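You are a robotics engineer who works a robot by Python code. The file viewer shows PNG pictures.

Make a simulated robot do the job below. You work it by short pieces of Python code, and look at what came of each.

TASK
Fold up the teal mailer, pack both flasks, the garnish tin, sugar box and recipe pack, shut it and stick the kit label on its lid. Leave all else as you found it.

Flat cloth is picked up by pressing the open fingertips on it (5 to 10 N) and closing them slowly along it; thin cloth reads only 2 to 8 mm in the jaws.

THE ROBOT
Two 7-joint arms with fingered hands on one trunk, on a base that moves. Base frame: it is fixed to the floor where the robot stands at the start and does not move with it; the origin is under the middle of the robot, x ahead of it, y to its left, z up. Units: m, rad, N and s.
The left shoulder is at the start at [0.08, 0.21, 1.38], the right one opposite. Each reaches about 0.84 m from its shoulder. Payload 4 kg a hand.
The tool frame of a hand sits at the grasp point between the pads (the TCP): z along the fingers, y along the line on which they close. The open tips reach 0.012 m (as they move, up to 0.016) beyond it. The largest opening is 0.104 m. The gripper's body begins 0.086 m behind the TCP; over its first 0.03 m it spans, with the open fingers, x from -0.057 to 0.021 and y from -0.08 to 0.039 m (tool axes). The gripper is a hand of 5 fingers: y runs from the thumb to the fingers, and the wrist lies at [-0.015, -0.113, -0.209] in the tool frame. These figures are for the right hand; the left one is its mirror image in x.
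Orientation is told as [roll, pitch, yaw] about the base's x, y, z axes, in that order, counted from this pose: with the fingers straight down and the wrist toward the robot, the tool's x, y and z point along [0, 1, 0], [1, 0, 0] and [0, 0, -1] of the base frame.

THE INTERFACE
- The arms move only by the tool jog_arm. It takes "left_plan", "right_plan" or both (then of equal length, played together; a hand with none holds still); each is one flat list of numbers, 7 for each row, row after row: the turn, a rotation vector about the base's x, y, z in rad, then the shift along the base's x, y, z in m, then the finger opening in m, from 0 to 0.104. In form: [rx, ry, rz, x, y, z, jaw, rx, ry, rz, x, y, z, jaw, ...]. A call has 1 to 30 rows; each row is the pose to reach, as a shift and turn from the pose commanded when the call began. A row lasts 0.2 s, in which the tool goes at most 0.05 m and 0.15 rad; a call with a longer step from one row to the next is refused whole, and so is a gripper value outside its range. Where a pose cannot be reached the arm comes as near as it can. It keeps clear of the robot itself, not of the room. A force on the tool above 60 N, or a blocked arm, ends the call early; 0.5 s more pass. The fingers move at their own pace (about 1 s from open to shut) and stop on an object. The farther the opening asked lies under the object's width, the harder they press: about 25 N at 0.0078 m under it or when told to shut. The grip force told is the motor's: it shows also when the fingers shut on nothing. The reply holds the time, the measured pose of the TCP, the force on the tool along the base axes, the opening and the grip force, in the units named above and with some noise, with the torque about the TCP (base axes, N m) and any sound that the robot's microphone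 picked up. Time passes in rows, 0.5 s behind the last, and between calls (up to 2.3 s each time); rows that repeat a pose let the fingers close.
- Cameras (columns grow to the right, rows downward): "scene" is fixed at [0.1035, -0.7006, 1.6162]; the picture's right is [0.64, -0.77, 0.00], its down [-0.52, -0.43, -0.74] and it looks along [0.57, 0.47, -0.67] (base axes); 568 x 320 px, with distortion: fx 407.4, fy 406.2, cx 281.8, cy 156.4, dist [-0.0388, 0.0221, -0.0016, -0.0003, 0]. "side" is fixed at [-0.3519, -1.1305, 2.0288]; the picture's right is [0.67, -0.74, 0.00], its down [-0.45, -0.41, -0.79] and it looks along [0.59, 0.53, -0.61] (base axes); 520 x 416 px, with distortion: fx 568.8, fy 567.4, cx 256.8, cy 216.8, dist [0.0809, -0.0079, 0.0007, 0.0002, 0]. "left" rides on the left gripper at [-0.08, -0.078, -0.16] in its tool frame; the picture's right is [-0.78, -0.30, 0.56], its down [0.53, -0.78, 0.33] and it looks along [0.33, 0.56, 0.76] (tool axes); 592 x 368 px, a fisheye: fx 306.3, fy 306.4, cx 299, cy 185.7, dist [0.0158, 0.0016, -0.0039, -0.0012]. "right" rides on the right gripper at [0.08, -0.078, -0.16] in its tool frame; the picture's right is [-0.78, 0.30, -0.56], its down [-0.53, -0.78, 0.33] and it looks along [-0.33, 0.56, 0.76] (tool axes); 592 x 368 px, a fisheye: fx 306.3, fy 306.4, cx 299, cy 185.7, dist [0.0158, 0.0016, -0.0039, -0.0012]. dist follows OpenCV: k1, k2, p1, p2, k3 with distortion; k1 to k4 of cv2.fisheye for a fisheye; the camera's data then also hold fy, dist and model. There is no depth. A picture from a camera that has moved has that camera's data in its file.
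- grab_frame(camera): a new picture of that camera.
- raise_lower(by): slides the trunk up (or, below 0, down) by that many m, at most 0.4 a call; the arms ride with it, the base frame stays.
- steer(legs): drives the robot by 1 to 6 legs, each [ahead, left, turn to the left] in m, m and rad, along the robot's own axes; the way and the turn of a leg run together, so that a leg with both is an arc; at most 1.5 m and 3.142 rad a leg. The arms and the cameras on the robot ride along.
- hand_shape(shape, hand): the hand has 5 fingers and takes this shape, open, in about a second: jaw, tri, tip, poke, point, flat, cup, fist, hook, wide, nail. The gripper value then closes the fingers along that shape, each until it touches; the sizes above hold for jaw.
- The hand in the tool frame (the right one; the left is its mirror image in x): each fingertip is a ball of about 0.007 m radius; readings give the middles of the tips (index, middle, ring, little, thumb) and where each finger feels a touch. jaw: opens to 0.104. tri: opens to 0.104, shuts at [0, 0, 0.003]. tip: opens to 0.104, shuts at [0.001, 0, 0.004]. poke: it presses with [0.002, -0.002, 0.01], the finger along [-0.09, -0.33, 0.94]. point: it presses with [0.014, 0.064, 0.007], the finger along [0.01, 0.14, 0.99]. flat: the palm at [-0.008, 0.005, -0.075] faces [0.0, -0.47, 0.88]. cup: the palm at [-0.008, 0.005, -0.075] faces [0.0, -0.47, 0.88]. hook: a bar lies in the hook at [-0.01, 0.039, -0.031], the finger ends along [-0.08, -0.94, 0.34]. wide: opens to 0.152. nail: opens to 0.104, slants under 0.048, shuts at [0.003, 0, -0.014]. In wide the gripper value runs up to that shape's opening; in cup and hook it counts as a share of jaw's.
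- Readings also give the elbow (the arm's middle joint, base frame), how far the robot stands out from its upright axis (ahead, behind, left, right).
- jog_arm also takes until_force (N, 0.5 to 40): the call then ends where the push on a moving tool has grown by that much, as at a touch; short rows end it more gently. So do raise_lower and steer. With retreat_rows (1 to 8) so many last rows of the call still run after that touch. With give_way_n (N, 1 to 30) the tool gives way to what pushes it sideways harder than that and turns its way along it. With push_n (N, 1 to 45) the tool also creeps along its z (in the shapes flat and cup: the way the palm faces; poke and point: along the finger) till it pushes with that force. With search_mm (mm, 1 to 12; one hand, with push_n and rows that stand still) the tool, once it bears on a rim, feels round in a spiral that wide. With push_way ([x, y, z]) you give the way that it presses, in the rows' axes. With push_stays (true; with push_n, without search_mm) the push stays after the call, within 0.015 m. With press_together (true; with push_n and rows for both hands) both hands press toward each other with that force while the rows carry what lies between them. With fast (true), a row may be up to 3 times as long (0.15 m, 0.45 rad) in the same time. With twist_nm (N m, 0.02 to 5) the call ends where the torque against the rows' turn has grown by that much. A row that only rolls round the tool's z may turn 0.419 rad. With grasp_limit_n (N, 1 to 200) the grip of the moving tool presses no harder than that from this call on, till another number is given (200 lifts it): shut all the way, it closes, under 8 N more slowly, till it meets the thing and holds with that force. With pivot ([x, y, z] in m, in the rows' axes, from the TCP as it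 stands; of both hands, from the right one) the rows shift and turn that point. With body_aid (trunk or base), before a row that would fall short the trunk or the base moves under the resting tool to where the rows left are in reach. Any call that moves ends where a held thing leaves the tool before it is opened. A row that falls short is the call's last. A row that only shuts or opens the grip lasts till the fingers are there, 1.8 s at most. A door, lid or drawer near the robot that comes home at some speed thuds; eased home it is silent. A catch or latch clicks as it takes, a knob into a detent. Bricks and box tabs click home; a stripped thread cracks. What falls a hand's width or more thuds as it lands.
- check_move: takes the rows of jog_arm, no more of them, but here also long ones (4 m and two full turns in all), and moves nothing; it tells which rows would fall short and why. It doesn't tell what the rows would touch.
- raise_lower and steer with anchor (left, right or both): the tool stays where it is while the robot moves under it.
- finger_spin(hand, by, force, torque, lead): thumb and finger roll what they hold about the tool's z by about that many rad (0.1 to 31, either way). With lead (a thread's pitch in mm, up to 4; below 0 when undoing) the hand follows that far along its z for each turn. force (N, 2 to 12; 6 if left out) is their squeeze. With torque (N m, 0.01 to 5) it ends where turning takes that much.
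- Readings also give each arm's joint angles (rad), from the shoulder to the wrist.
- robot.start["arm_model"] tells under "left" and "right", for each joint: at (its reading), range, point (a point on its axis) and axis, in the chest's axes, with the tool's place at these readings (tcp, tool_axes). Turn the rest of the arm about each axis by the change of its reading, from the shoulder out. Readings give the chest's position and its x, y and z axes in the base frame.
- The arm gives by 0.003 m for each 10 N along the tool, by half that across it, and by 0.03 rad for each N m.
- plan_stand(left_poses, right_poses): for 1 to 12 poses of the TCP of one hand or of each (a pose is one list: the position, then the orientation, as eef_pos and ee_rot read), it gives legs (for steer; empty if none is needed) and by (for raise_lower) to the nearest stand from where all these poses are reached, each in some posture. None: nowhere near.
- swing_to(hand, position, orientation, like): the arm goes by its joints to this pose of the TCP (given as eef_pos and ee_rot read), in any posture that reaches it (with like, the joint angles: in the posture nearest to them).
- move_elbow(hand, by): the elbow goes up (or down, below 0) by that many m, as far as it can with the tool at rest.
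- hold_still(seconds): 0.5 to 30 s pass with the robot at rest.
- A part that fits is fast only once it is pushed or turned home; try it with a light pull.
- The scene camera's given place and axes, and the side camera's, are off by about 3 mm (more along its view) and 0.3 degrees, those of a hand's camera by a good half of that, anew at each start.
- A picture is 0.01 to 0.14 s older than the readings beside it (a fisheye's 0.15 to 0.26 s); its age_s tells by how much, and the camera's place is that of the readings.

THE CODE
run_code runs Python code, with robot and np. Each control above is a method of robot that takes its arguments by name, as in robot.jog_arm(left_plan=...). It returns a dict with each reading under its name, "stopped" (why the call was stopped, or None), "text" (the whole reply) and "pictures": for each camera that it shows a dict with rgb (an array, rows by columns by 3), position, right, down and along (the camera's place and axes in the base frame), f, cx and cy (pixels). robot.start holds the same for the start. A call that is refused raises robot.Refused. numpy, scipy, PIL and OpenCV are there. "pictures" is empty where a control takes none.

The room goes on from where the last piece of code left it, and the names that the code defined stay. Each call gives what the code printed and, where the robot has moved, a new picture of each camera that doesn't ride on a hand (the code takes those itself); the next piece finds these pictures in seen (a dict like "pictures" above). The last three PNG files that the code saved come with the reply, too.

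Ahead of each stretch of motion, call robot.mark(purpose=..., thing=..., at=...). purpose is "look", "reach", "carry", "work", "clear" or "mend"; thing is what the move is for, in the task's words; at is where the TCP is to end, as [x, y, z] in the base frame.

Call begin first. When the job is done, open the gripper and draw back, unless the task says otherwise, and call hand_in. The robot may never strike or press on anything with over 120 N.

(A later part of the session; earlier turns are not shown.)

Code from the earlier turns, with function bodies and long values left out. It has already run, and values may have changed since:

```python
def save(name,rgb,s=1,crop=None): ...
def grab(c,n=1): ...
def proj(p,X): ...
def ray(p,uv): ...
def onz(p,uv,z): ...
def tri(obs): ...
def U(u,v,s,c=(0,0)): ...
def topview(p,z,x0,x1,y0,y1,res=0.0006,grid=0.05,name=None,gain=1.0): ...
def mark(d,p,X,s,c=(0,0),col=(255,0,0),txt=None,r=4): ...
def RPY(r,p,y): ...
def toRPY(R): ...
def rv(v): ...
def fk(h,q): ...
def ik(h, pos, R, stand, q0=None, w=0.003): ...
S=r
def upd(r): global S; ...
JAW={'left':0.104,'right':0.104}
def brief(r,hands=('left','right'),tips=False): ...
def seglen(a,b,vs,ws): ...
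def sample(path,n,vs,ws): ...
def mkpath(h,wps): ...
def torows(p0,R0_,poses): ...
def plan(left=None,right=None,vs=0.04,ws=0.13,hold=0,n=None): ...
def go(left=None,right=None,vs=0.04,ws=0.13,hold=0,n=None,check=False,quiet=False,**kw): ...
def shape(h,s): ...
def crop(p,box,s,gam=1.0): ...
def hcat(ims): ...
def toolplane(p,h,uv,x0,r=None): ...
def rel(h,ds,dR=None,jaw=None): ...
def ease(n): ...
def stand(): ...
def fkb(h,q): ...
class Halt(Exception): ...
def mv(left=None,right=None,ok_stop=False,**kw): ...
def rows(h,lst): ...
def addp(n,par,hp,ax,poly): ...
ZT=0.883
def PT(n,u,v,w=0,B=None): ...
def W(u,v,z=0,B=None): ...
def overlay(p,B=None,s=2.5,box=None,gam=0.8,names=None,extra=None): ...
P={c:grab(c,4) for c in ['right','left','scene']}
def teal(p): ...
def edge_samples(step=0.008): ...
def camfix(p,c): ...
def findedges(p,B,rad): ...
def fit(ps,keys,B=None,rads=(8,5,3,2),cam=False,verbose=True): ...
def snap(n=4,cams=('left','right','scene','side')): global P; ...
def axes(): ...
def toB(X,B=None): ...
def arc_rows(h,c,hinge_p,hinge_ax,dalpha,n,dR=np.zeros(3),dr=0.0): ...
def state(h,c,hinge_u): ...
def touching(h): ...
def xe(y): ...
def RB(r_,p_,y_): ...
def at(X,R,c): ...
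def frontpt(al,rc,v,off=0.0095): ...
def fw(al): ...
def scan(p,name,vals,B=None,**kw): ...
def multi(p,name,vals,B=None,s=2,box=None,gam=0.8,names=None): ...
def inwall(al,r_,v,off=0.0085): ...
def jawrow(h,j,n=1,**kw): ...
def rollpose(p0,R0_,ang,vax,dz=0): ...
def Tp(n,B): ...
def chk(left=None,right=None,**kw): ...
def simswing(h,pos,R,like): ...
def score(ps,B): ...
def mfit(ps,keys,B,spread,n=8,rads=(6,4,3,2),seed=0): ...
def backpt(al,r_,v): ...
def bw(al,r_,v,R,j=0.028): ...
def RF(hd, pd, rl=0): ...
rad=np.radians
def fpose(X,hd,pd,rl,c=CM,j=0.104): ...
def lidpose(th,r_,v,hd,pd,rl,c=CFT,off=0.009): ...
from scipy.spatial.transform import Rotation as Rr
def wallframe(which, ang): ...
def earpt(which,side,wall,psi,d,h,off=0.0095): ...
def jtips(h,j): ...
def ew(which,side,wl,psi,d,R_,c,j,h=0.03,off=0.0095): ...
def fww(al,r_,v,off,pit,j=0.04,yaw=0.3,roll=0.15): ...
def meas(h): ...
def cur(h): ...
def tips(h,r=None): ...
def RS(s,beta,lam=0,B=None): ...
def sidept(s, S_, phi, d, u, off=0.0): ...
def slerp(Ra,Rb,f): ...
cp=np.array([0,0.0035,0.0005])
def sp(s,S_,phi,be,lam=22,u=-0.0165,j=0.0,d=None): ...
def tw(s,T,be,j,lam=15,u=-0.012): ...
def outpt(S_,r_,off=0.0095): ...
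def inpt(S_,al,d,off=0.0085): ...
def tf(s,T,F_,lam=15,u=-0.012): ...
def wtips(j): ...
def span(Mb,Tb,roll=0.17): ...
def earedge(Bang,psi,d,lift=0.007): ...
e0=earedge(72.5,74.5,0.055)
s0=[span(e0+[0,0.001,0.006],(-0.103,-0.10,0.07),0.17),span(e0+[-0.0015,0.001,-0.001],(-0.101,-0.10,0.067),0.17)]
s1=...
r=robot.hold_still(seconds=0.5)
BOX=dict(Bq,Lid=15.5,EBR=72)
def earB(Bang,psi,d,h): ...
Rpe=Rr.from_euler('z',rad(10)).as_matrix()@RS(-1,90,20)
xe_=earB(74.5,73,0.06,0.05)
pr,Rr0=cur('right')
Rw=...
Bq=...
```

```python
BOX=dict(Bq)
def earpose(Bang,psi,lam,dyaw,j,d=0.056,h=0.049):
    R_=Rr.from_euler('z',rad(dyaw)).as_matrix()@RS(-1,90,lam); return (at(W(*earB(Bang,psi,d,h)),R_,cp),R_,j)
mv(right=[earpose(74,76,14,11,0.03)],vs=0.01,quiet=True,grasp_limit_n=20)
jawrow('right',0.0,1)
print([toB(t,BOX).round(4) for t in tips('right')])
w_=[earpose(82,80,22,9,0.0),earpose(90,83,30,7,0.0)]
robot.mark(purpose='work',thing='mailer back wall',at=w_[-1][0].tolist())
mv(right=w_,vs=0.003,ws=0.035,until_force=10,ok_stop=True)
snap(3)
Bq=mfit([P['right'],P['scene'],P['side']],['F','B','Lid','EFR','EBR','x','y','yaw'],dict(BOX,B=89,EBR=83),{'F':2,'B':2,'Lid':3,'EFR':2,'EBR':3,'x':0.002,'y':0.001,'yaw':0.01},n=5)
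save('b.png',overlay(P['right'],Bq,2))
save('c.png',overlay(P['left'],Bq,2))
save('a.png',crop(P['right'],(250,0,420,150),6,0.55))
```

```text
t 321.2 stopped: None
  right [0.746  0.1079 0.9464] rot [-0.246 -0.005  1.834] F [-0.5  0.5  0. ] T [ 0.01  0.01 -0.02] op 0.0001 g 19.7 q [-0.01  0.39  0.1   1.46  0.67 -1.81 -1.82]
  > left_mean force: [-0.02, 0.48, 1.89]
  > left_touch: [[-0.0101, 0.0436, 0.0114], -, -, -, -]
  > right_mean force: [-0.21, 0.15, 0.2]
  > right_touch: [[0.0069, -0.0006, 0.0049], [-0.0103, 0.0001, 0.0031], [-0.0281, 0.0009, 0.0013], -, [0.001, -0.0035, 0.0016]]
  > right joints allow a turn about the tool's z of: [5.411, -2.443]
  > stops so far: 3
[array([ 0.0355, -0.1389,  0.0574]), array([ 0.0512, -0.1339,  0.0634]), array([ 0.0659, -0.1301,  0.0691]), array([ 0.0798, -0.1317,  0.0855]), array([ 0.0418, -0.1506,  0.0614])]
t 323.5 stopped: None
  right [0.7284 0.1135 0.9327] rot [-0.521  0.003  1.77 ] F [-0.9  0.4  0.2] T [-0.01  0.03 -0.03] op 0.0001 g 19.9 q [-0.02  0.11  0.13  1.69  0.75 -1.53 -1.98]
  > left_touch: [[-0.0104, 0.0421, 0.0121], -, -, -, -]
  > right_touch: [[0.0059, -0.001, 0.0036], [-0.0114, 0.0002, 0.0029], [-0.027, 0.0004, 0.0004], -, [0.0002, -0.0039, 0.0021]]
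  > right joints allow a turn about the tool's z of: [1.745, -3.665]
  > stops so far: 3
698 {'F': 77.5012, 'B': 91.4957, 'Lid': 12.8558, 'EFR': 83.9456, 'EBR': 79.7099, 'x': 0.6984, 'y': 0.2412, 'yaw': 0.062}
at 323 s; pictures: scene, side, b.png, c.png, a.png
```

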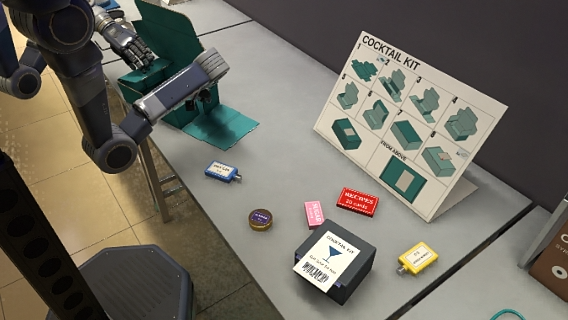

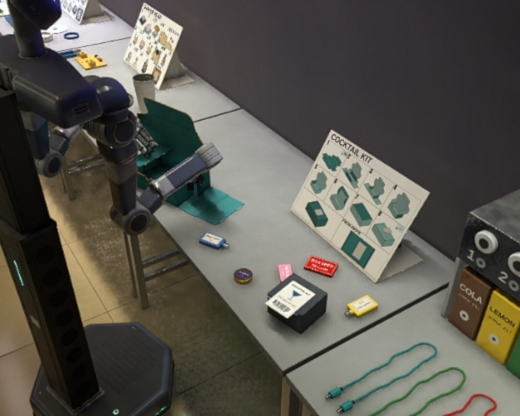

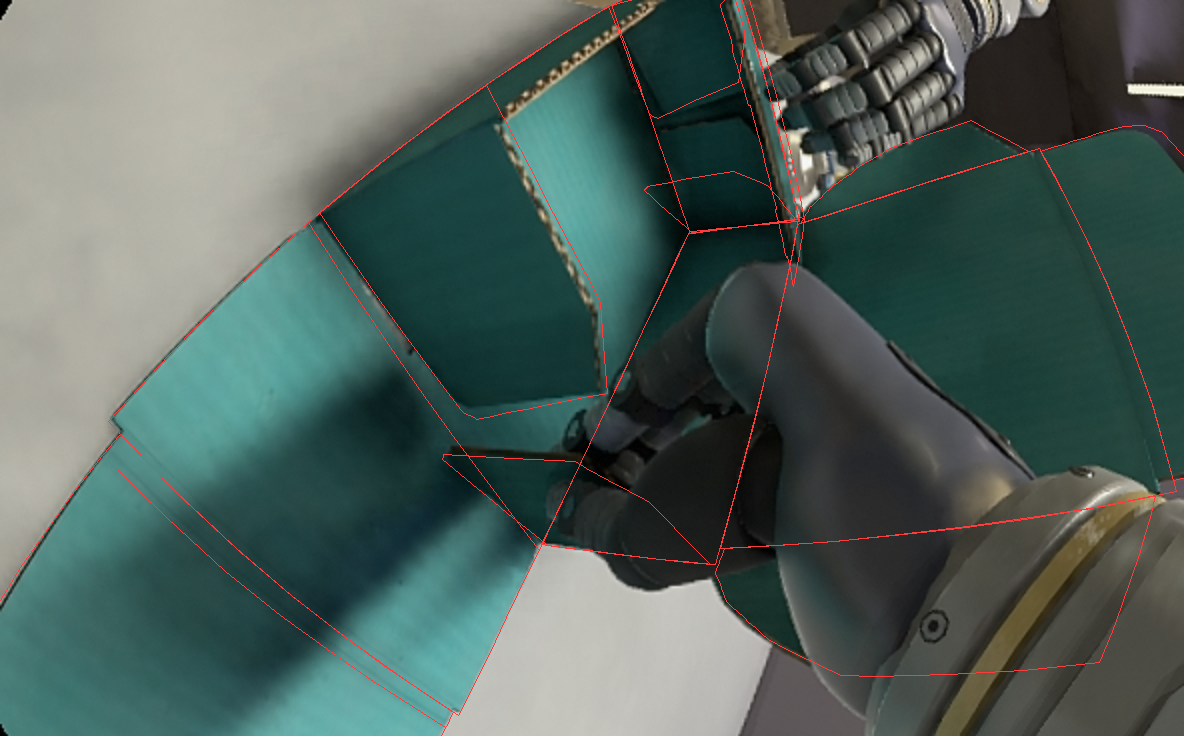

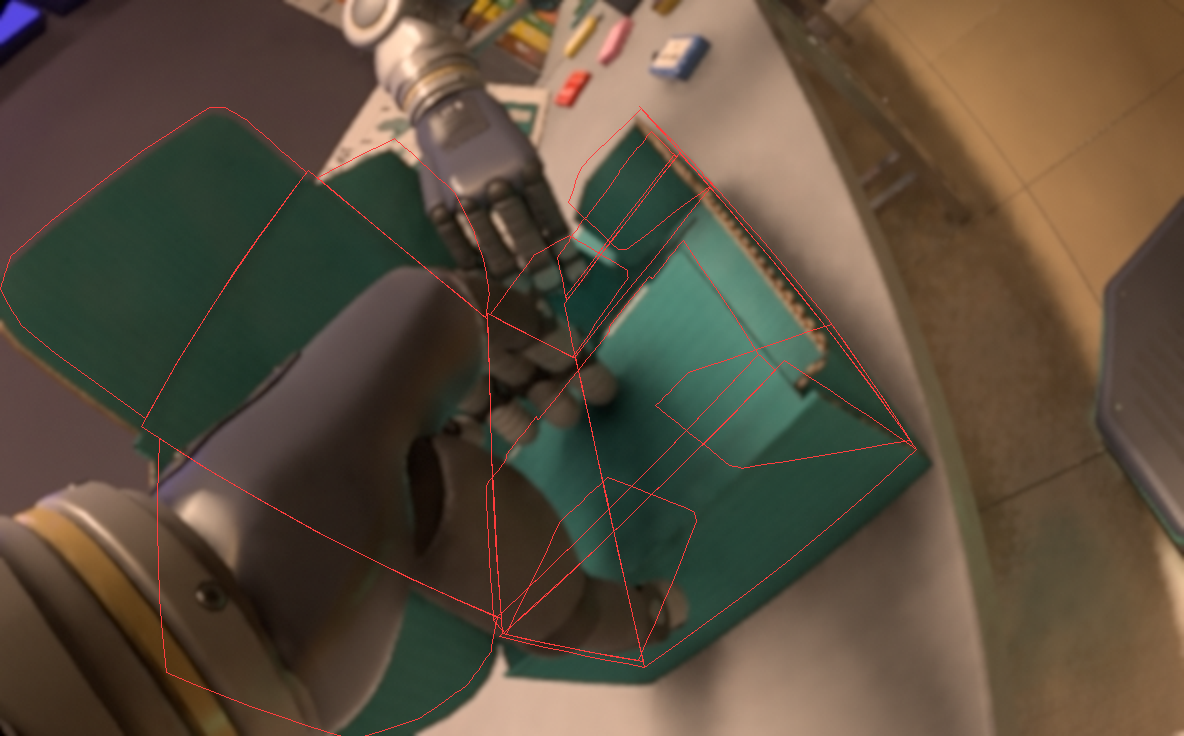

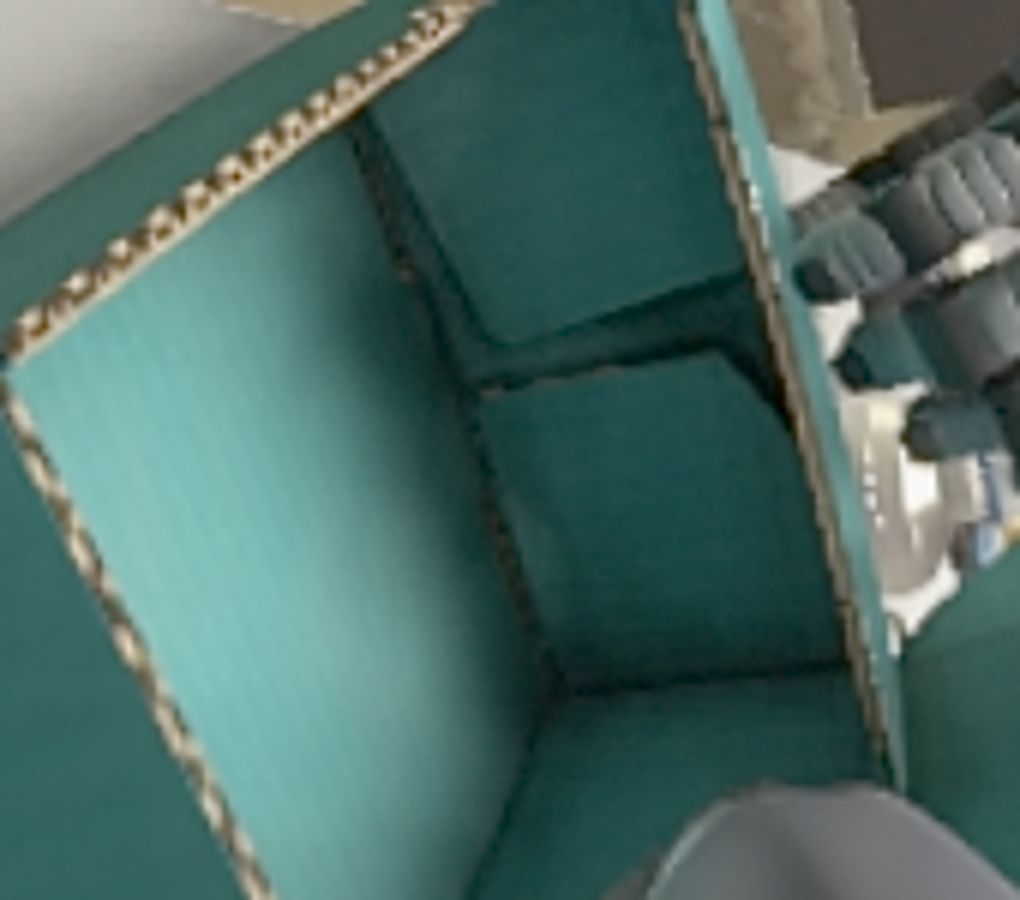

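```python
Bq=fit([P['right'],P['scene'],P['side']],['F','x','y','yaw'],dict(Bq,F=84.5,B=90.5,EFR=89,EBR=81,EFL=97,EBL=88),rads=(4,3,2))
Bq=Bq if isinstance(Bq,dict) else Bq[0]
Bq=mfit([P['left']],['SL','IL'],dict(Bq,SL=85,ML=45,IL=45),{'SL':2,'IL':3},n=4)
save('b.png',overlay(P['right'],Bq,2))
save('c.png',overlay(P['left'],Bq,2))
print(Bq); print([toB(t,Bq).round(4) for t in tips('left')], toRPY(meas('left')[1]))
```

```text
{'F': 84.3314, 'x': 0.6977, 'y': 0.241, 'yaw': 0.0659} [144, 304, 267] med 0.76 
94 {'SL': 83.4135, 'IL': 48.8152}
{'x': 0.6977041737528882, 'y': 0.24103731021203623, 'yaw': 0.06589329652546855, 'F': 84.3313772206631, 'B': 90.5, 'Lid': 12.855844627278145, 'WR': 29, 'T': 1, 'EBR': 81, 'EFR': 89, 'EBL': 88, 'EFL': 97, 'SL': 83.41354988636292, 'ML': 45, 'IL': 48.815156128903105}
[array([-0.024 ,  0.0782,  0.0943]), array([-0.0059,  0.0784,  0.0985]), array([0.0074, 0.0782, 0.107 ]), array([0.02  , 0.0788, 0.1231]), array([-0.007 ,  0.1538,  0.0741])] [ 0.28  -0.286 -1.65 ]
at 323 s; pictures: b.png, c.png
```

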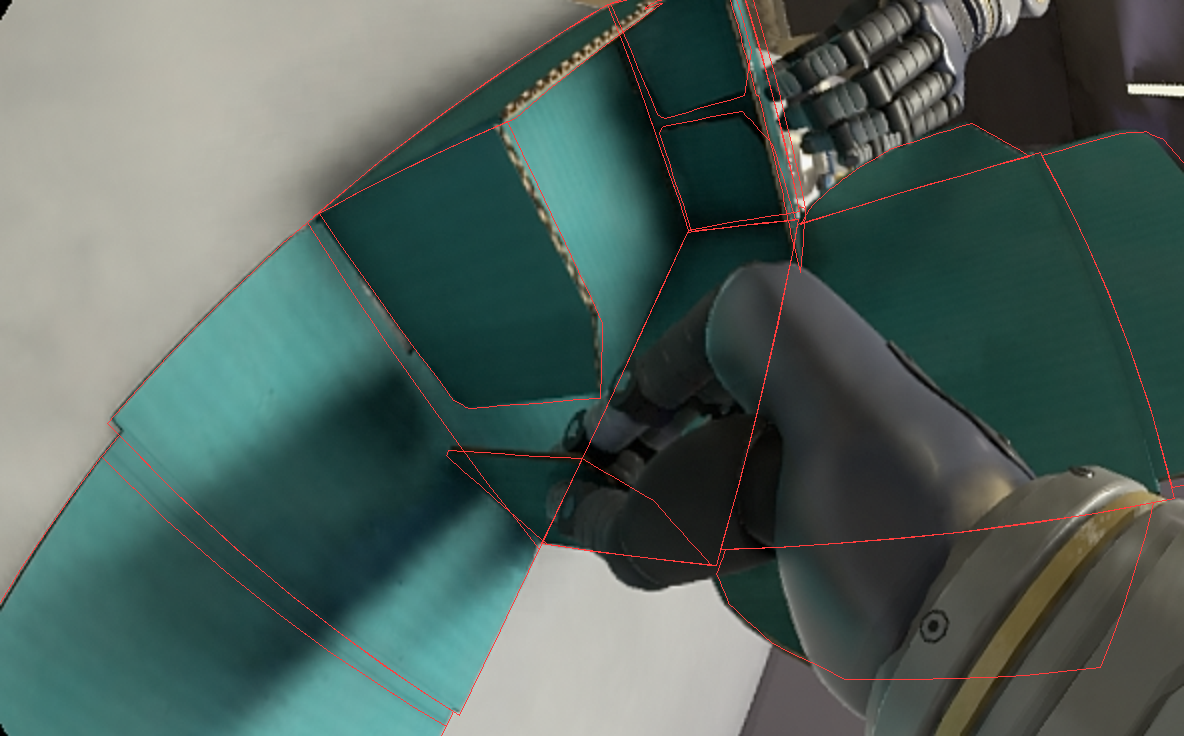

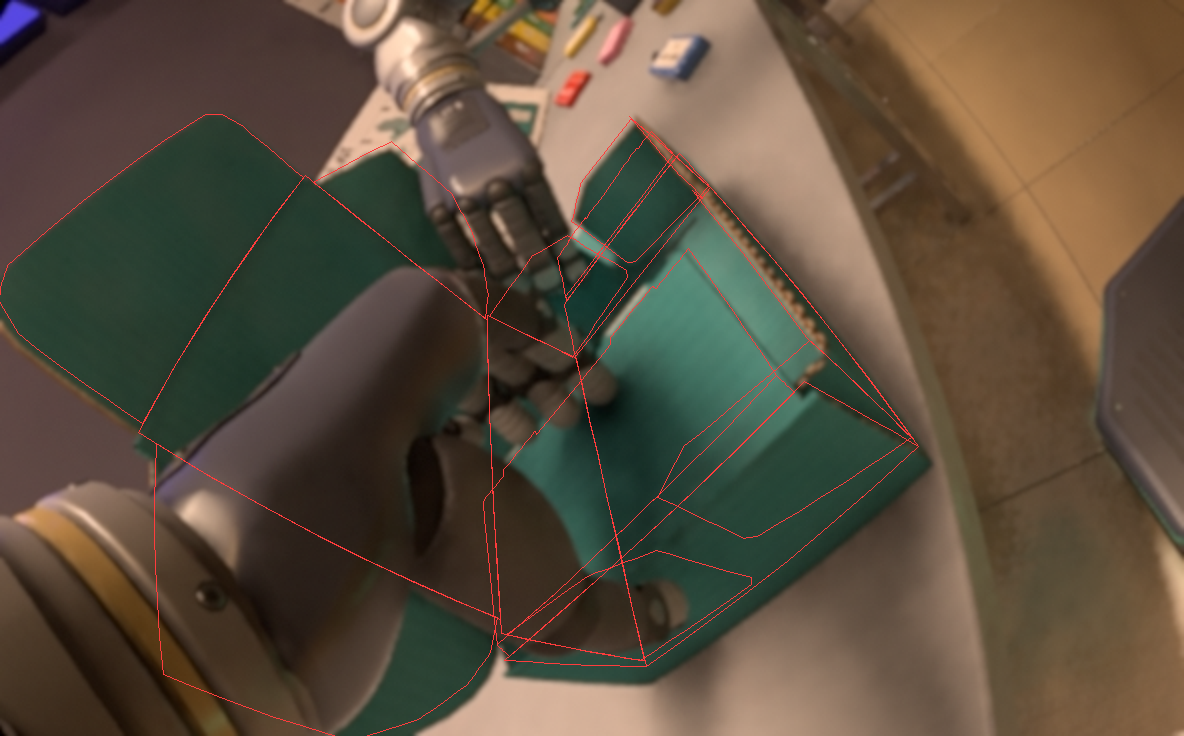

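```python
BOX=dict(Bq)
def cl(s,S_,al,rT,d=0.06,lam=14,u=-0.01): return tf(s,outpt(S_,rT,0.0105),inpt(S_,al,d,0.0095),lam,u)
w_=[cl(1,92,181,0.064),cl(1,93,195,0.057),cl(1,93,210,0.05),cl(1,92,224,0.043)]
print([round(x[2],4) for x in w_],chk(left=w_))
robot.mark(purpose='work',thing='mailer left inner wall',at=w_[-1][0].tolist())
mv(left=w_,vs=0.005,ws=0.05,until_force=14,ok_stop=True,hold=2)
print([toB(t,BOX).round(4) for t in tips('left')])
snap(3)
Bq=mfit([P['left'],P['right']],['SL','IL','F'],dict(BOX,SL=92,ML=66,IL=66),{'SL':2,'IL':4,'F':1},n=4)
save('b.png',overlay(P['right'],Bq,2))
save('c.png',overlay(P['left'],Bq,2))
```

```text
4 rows: every row is in reach
[np.float64(0.0605), np.float64(0.0591), np.float64(0.0543), np.float64(0.0466)] True
t 326.6 stopped: None
  left [0.6809 0.3415 0.9324] rot [ 0.245 -0.042 -1.51 ] F [ 0.5 -0.1  2.6] T [-0.08 -0.03  0.03] op 0.0457 g 0.0 q [ 0.71  0.05 -0.64  1.8   0.72 -1.59 -1.56]
  > left_mean force: [0.69, -0.61, 2.88]
  > left_touch: [[-0.0073, 0.028, 0.0075], -, -, -, [0.0001, -0.0204, 0.0033]]
  > right_mean force: [0.54, -1.21, 0.84]
  > right_touch: [[0.0077, 0.0, 0.0036], [-0.0097, -0.0026, 0.0027], [-0.0269, -0.0028, -0.0005], -, [0.0002, -0.0037, 0.0032]]
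  > left joints allow a turn about the tool's z of: [3.665, -0.873]
  > stops so far: 3
[array([-0.0148,  0.0694,  0.046 ]), array([0.0011, 0.0716, 0.0504]), array([0.0158, 0.0699, 0.0571]), array([0.029 , 0.0707, 0.0731]), array([-0.0096,  0.1287,  0.0459])]
263 {'SL': 102.0183, 'IL': 63.136, 'F': 84.4771}
at 327 s; pictures: scene, side, b.png, c.png
```

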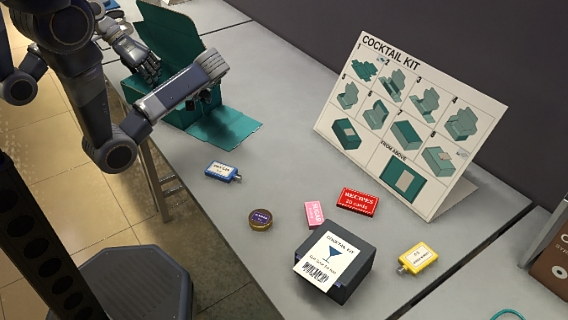

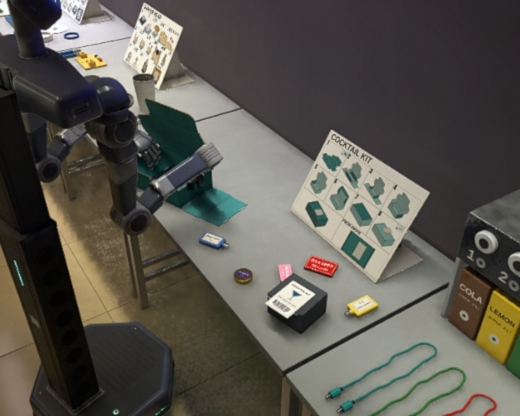

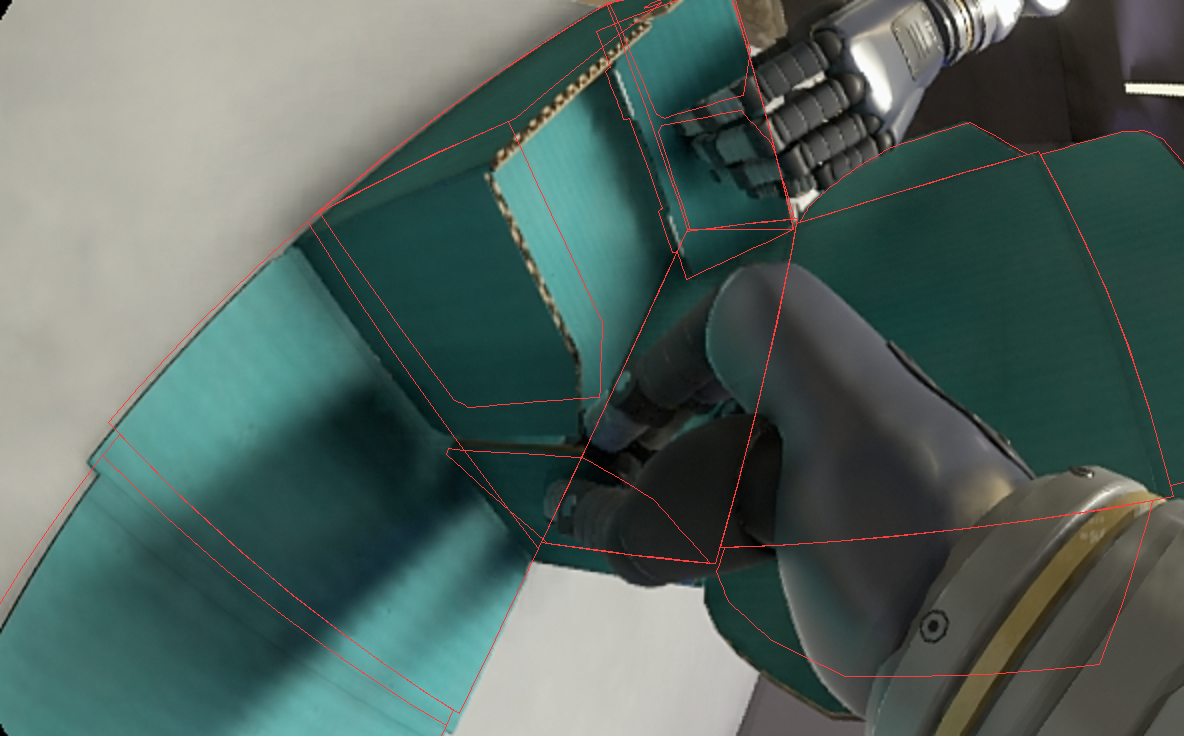

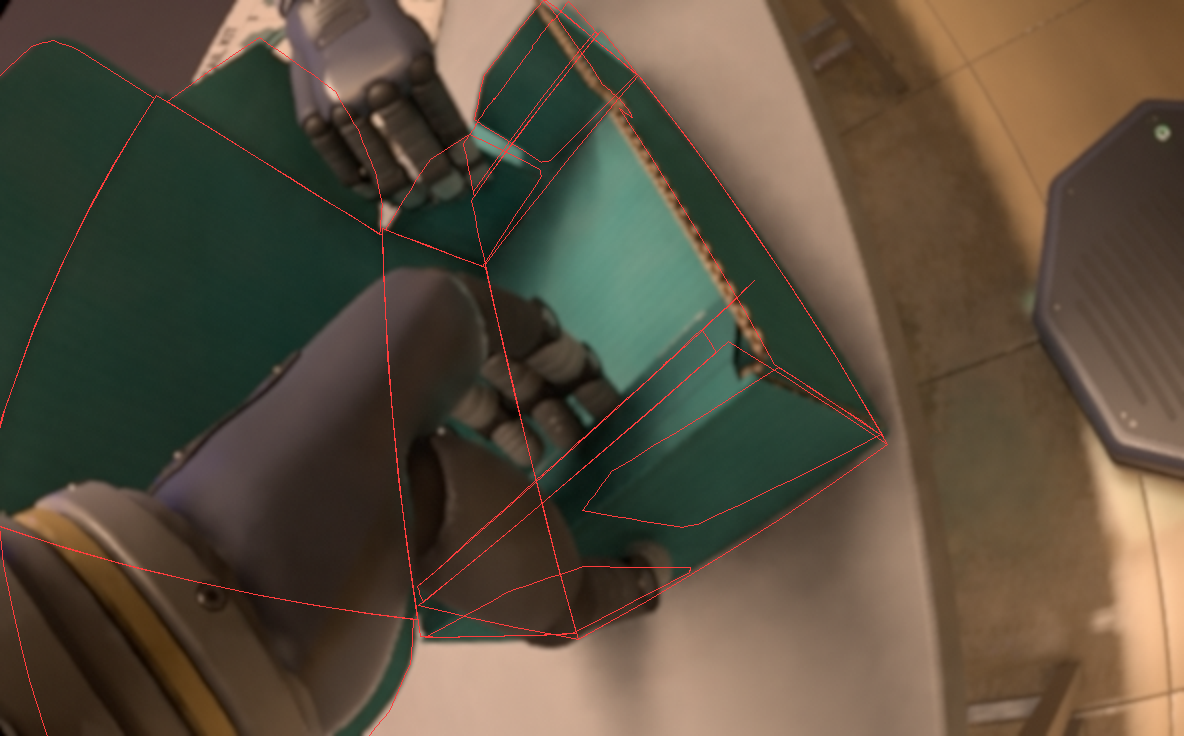

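```python
Bq=mfit([P['right'],P['scene'],P['side']],['F','B','Lid','EFR','EBR','x','y','yaw'],dict(BOX,y=0.234,yaw=0.075,F=88.5,B=90,EBR=87,EFR=90,EFL=90,EBL=90,SL=90,ML=66,IL=66),{'F':1,'B':1,'Lid':2,'EFR':2,'EBR':2,'x':0.001,'y':0.001,'yaw':0.005},n=5)
BOX=dict(Bq); print([toB(t,BOX).round(4) for t in tips('left')])
w_=[cl(1,92,238,0.037,0.058),cl(1,91.5,251,0.033,0.056),cl(1,91,262,0.031,0.054)]
print([round(x[2],4) for x in w_],chk(left=w_))
robot.mark(purpose='work',thing='mailer left inner wall',at=w_[-1][0].tolist())
mv(left=w_,vs=0.004,ws=0.05,until_force=14,ok_stop=True,hold=3,grasp_limit_n=30)
print([toB(t,BOX).round(4) for t in tips('left')])
snap(3)
save('b.png',overlay(P['right'],dict(BOX,SL=91,ML=85,IL=86),2))
save('c.png',overlay(P['left'],dict(BOX,SL=91,ML=85,IL=86),2))
```

```text
727 {'F': 85.1717, 'B': 93.0603, 'Lid': 10.9182, 'EFR': 87.2296, 'EBR': 91.9989, 'x': 0.6989, 'y': 0.2303, 'yaw': 0.0734}
[array([-0.0147,  0.0803,  0.046 ]), array([0.0012, 0.0824, 0.0504]), array([0.0159, 0.0806, 0.0571]), array([0.0291, 0.0813, 0.0731]), array([-0.0091,  0.1396,  0.0459])]
2 rows: every row is in reach
[np.float64(0.0358), np.float64(0.024), np.float64(0.0134)] True
t 329.1 stopped: None
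  left [0.6777 0.3509 0.9173] rot [ 0.251  0.09  -1.493] F [1.  0.4 6.7] T [-0.07 -0.04 -0.02] op 0.0249 g 21.4 q [ 0.68  0.04 -0.66  1.8   0.57 -1.56 -1.53]
  > left_mean force: [-0.17, 0.78, 6.29]
  > left_touch: [[-0.0067, 0.0154, 0.0048], [0.0097, 0.0147, 0.0075], [0.0268, 0.0126, 0.0024], -, [0.0006, -0.0101, 0.0011]]
  > right_mean force: [0.72, -0.92, 0.39]
  > right_touch: [[0.0065, -0.0006, 0.0034], [-0.01, -0.0015, 0.0027], [-0.0259, -0.0028, -0.0021], -, [-0.0001, -0.0022, 0.0034]]
  > left joints allow a turn about the tool's z of: [3.491, -0.873]
  > stops so far: 3
[array([-0.0175,  0.1025,  0.0275]), array([-0.0008,  0.1024,  0.0328]), array([0.0149, 0.1048, 0.0383]), array([0.0267, 0.1016, 0.0544]), array([-0.012 ,  0.1364,  0.0332])]
at 329 s; pictures: scene, side, b.png, c.png
```

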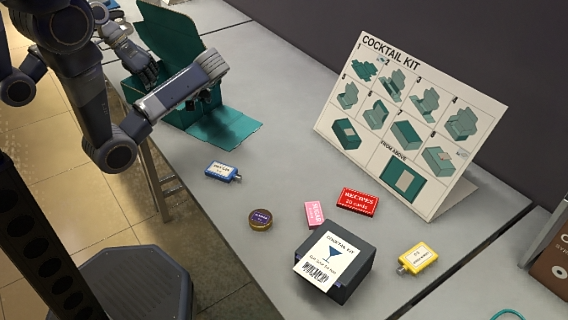

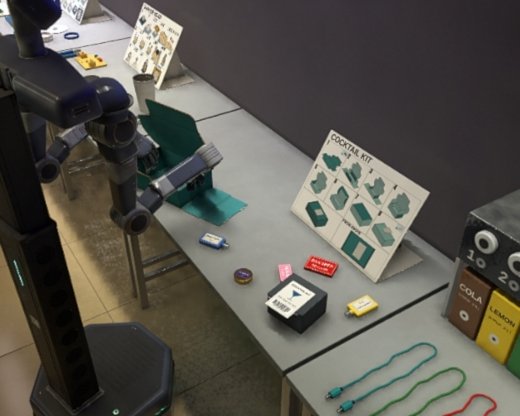

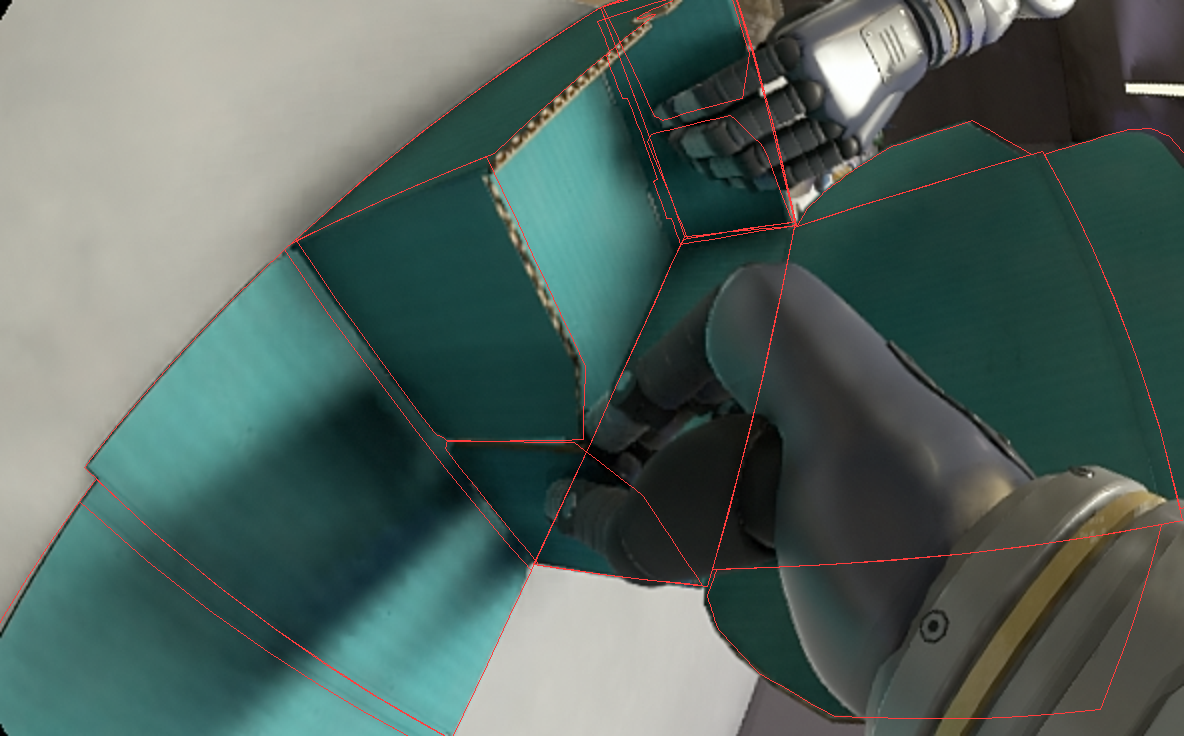

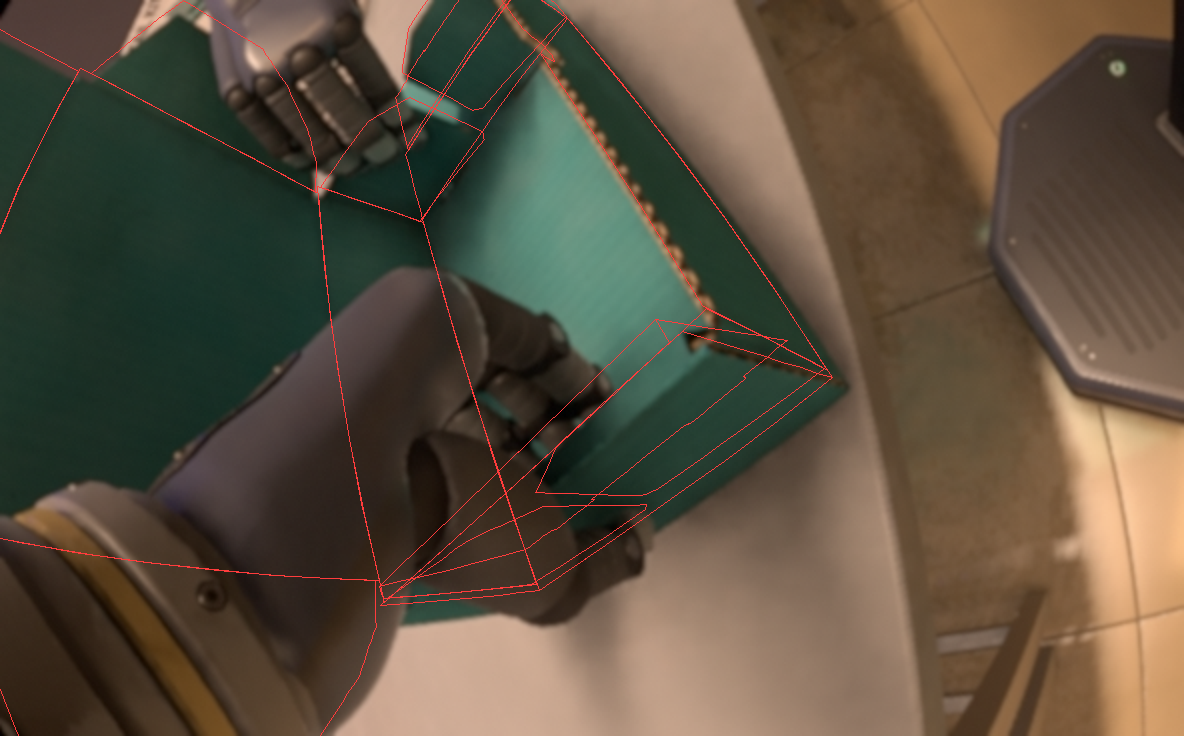

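```python
r=robot.jog_arm(left_plan=[0,0,0,0,0.002,0.001,0.0]*1+[0,0,0,0,0.002,0.001,0.0]*5,grasp_limit_n=35); upd(r); JAW['left']=0.0; brief(r,tips=True)
print([l for l in r['text'].split('\n') if 'sound' in l.lower() or 'click' in l.lower()])
snap(3)
save('b.png',crop(P['right'],(250,0,420,150),6,0.55))
save('c.png',P['left']['rgb'],2)
```

```text
t 330.4 stopped: None
  left [0.6793 0.3524 0.918 ] rot [ 0.246  0.087 -1.495] F [ 1.  -0.6  4.2] T [-0.12  0.05 -0.01] op 0.0227 g 25.1 q [ 0.68  0.04 -0.66  1.81  0.57 -1.57 -1.53]
    tips [[-0.0067, 0.0203, 0.0049], [0.0111, 0.0195, 0.0026], [0.0277, 0.016, -0.0002], [0.0432, 0.0185, -0.0115], [-0.0001, -0.0137, 0.0016]]
  right [0.7285 0.1132 0.9328] rot [-0.523  0.001  1.767] F [-0.6 -1.1  0.7] T [ 0.03  0.01 -0.03] op 0.0001 g 20.2 q [-0.02  0.11  0.13  1.69  0.75 -1.53 -1.98]
    tips [[0.0051, 0.0039, 0.0044], [-0.0095, 0.0039, 0.0027], [-0.0267, 0.0024, -0.0013], [-0.0437, 0.0022, -0.0118], [0.0003, -0.0085, 0.0024]]
  > left_mean force: [0.7, -0.65, 4.01]
  > left_touch: [[-0.0061, 0.0158, 0.0047], [0.0091, 0.0155, 0.0068], [0.0267, 0.0111, 0.0025], -, [-0.0007, -0.0083, 0.0001]]
  > right_mean force: [0.25, -0.67, 0.51]
  > right_touch: [[0.0063, 0.0, 0.0041], [-0.0098, -0.0016, 0.0029], [-0.0261, -0.0029, -0.0012], -, [0.0006, -0.0036, 0.003]]
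  > left joints allow a turn about the tool's z of: [3.491, -0.873]
  > stops so far: 3
[]
at 330 s; pictures: scene, side, b.png, c.png
```

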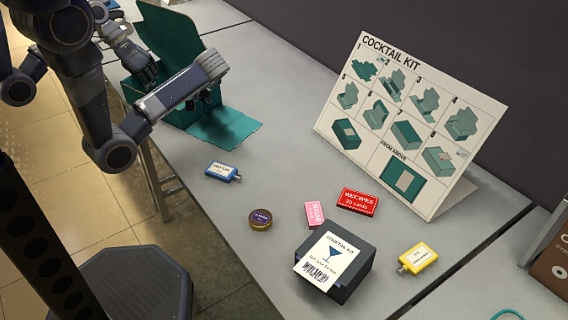

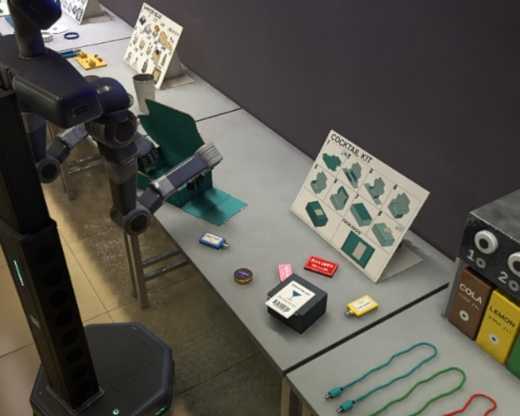

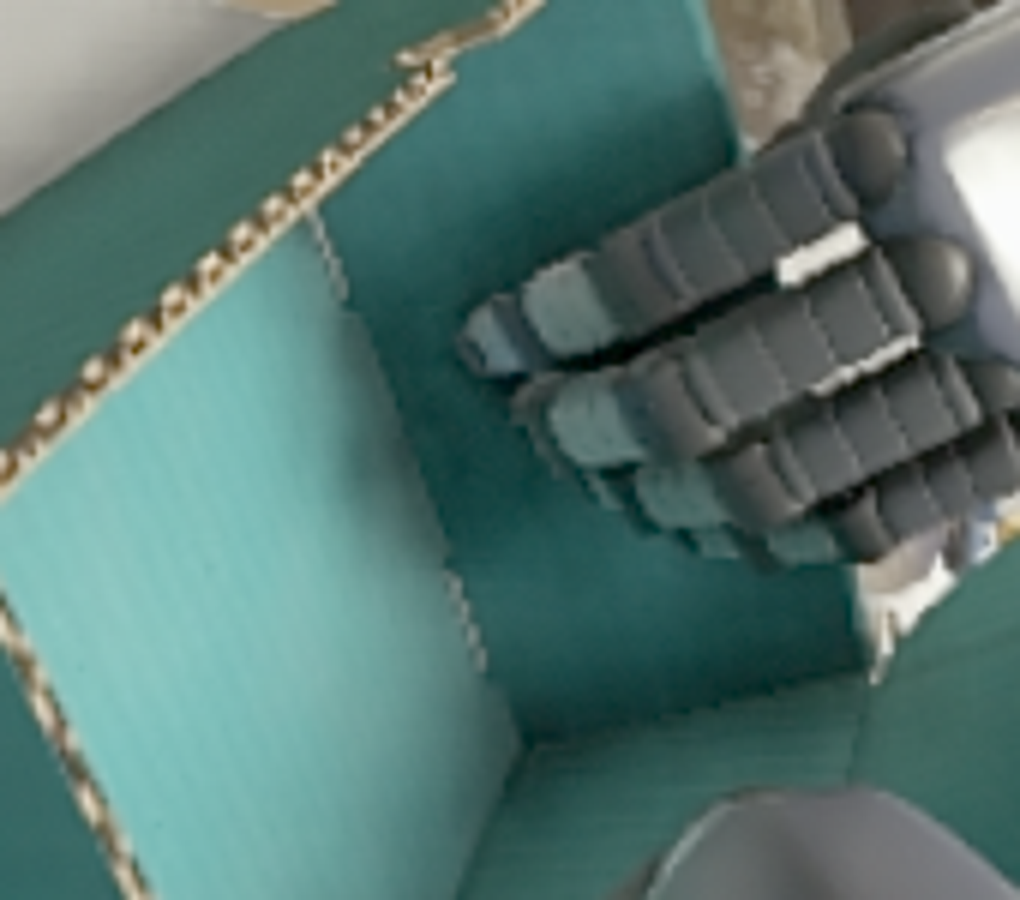

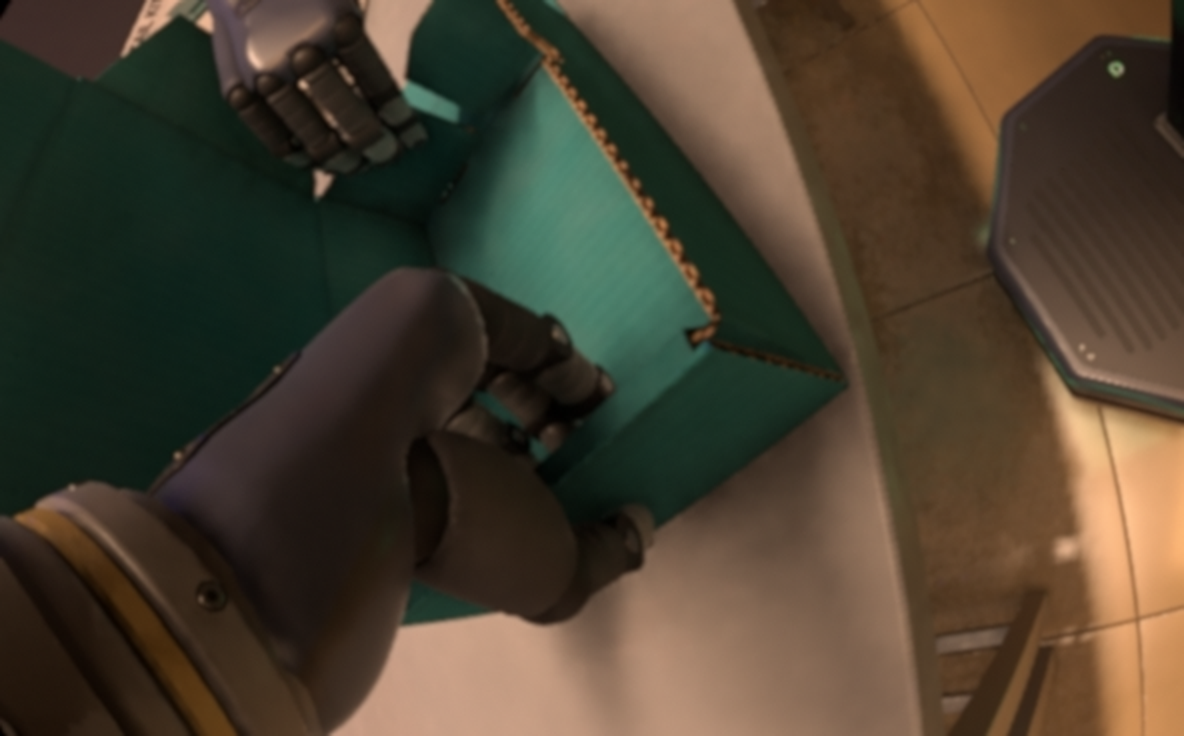

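```python
r=robot.jog_arm(left_plan=[0,0,0,0,0.0,0.001,0.004]*7,grasp_limit_n=45); upd(r); JAW['left']=0.004; brief(r,hands=('left',),tips=True)
print(r['text'][:300])
print([k for k in r.keys()])
```

```text
t 331.9 stopped: None
  left [0.6792 0.3524 0.918 ] rot [ 0.249  0.087 -1.495] F [ 0.8 -0.6  4.6] T [-0.13  0.02 -0.02] op 0.0226 g 24.9 q [ 0.68  0.04 -0.66  1.81  0.57 -1.57 -1.54]
    tips [[-0.007, 0.0192, 0.0022], [0.0111, 0.0195, 0.0026], [0.0269, 0.016, 0.0006], [0.0432, 0.0185, -0.0115], [-0.0001, -0.0137, 0.0016]]
  > left_mean force: [0.61, -0.13, 4.04]
  > left_touch: [[-0.0079, 0.0156, 0.0055], [0.0096, 0.0147, 0.0066], [0.0267, 0.0106, 0.0028], -, [0.0002, -0.009, 0.0012]]
  > right_mean force: [0.51, -1.33, 0.7]
  > right_touch: [[0.007, -0.0001, 0.0045], [-0.0094, -0.0025, 0.0026], [-0.0256, -0.0035, -0.0022], -, [-0.0005, -0.0038, 0.0024]]
  > left joints allow a turn about the tool's z of: [3.491, -0.873]
  > stops so far: 3
time_s: 331.9
left_eef_pos: [0.6792, 0.3524, 0.918]
left_ee_rot: [0.249, 0.087, -1.495]
left_contact_force: [0.8, -0.6, 4.6]
left_mean force: [0.61, -0.13, 4.04]
left_wrist_torque: [-0.13, 0.02, -0.02]
left_opening: 0.0226
left_grasp_force: 24.9
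left_shape: jaw
left_fingertips: [[-0.007, 0.0192, 0.0
['stopped', 'text', 'time_s', 'left_eef_pos', 'left_ee_rot', 'left_contact_force', 'left_mean force', 'left_wrist_torque', 'left_opening', 'left_grasp_force', 'left_shape', 'left_fingertips', 'left_touch', 'left_joint angles', 'left_elbow', 'right_eef_pos', 'right_ee_rot', 'right_contact_force', 'right_mean force', 'right_wrist_torque', 'right_opening', 'right_grasp_force', 'right_shape', 'right_fingertips', 'right_touch', 'right_joint angles', 'right_elbow', "left joints allow a turn about the tool's z of", 'trunk travel left (down, up)', 'robot x, y, heading', 'stands out', 'chest position', 'chest axes', 'stops so far', 'pictures']
at 332 s; pictures: scene, side
```

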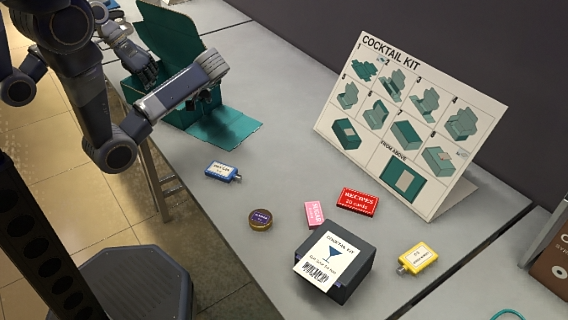

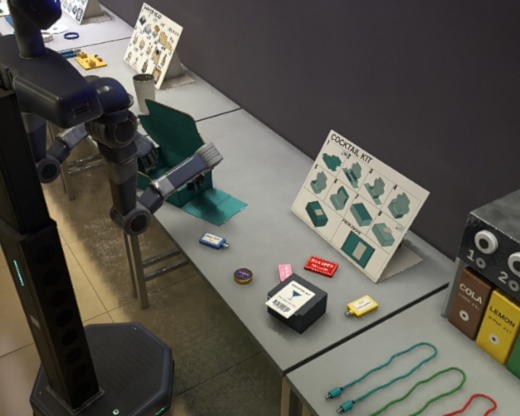

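```python
snap(4)
for nm,uv in [('foot a',(250+310/6,212/6)),('foot b',(250+395/6,420/6)),('foot c',(250+483/6,668/6)),('corner',(250+522/6,748/6))]:
    print(nm,toB(onz(P['right'],uv,ZT)[0],BOX).round(4))
Bq=dict(BOX,F=88,B=91,SL=90,ML=83,IL=83)
save('b.png',overlay(P['right'],Bq,7,(280,0,420,140),0.5))
save('a.png',crop(P['left'],(290,120,440,260),7,0.55))
for nm,uv in [('top outer front',(716/2,345/2)),('bottom outer front',(846/2,382/2))]:
    print(nm,toB(onz(P['left'],uv,0.881 if 'bot' in nm else ZT+0.078)[0],BOX).round(4))
```

```text
foot a [-0.0483  0.098   0.    ]
foot b [-0.0033  0.0997  0.    ]
foot c [0.0533 0.0978 0.    ]
corner [0.0766 0.1026 0.    ]
top outer front [-0.0865  0.1343  0.078 ]
bottom outer front [-0.0836  0.1305 -0.002 ]
at 332 s; pictures: b.png, a.png
```

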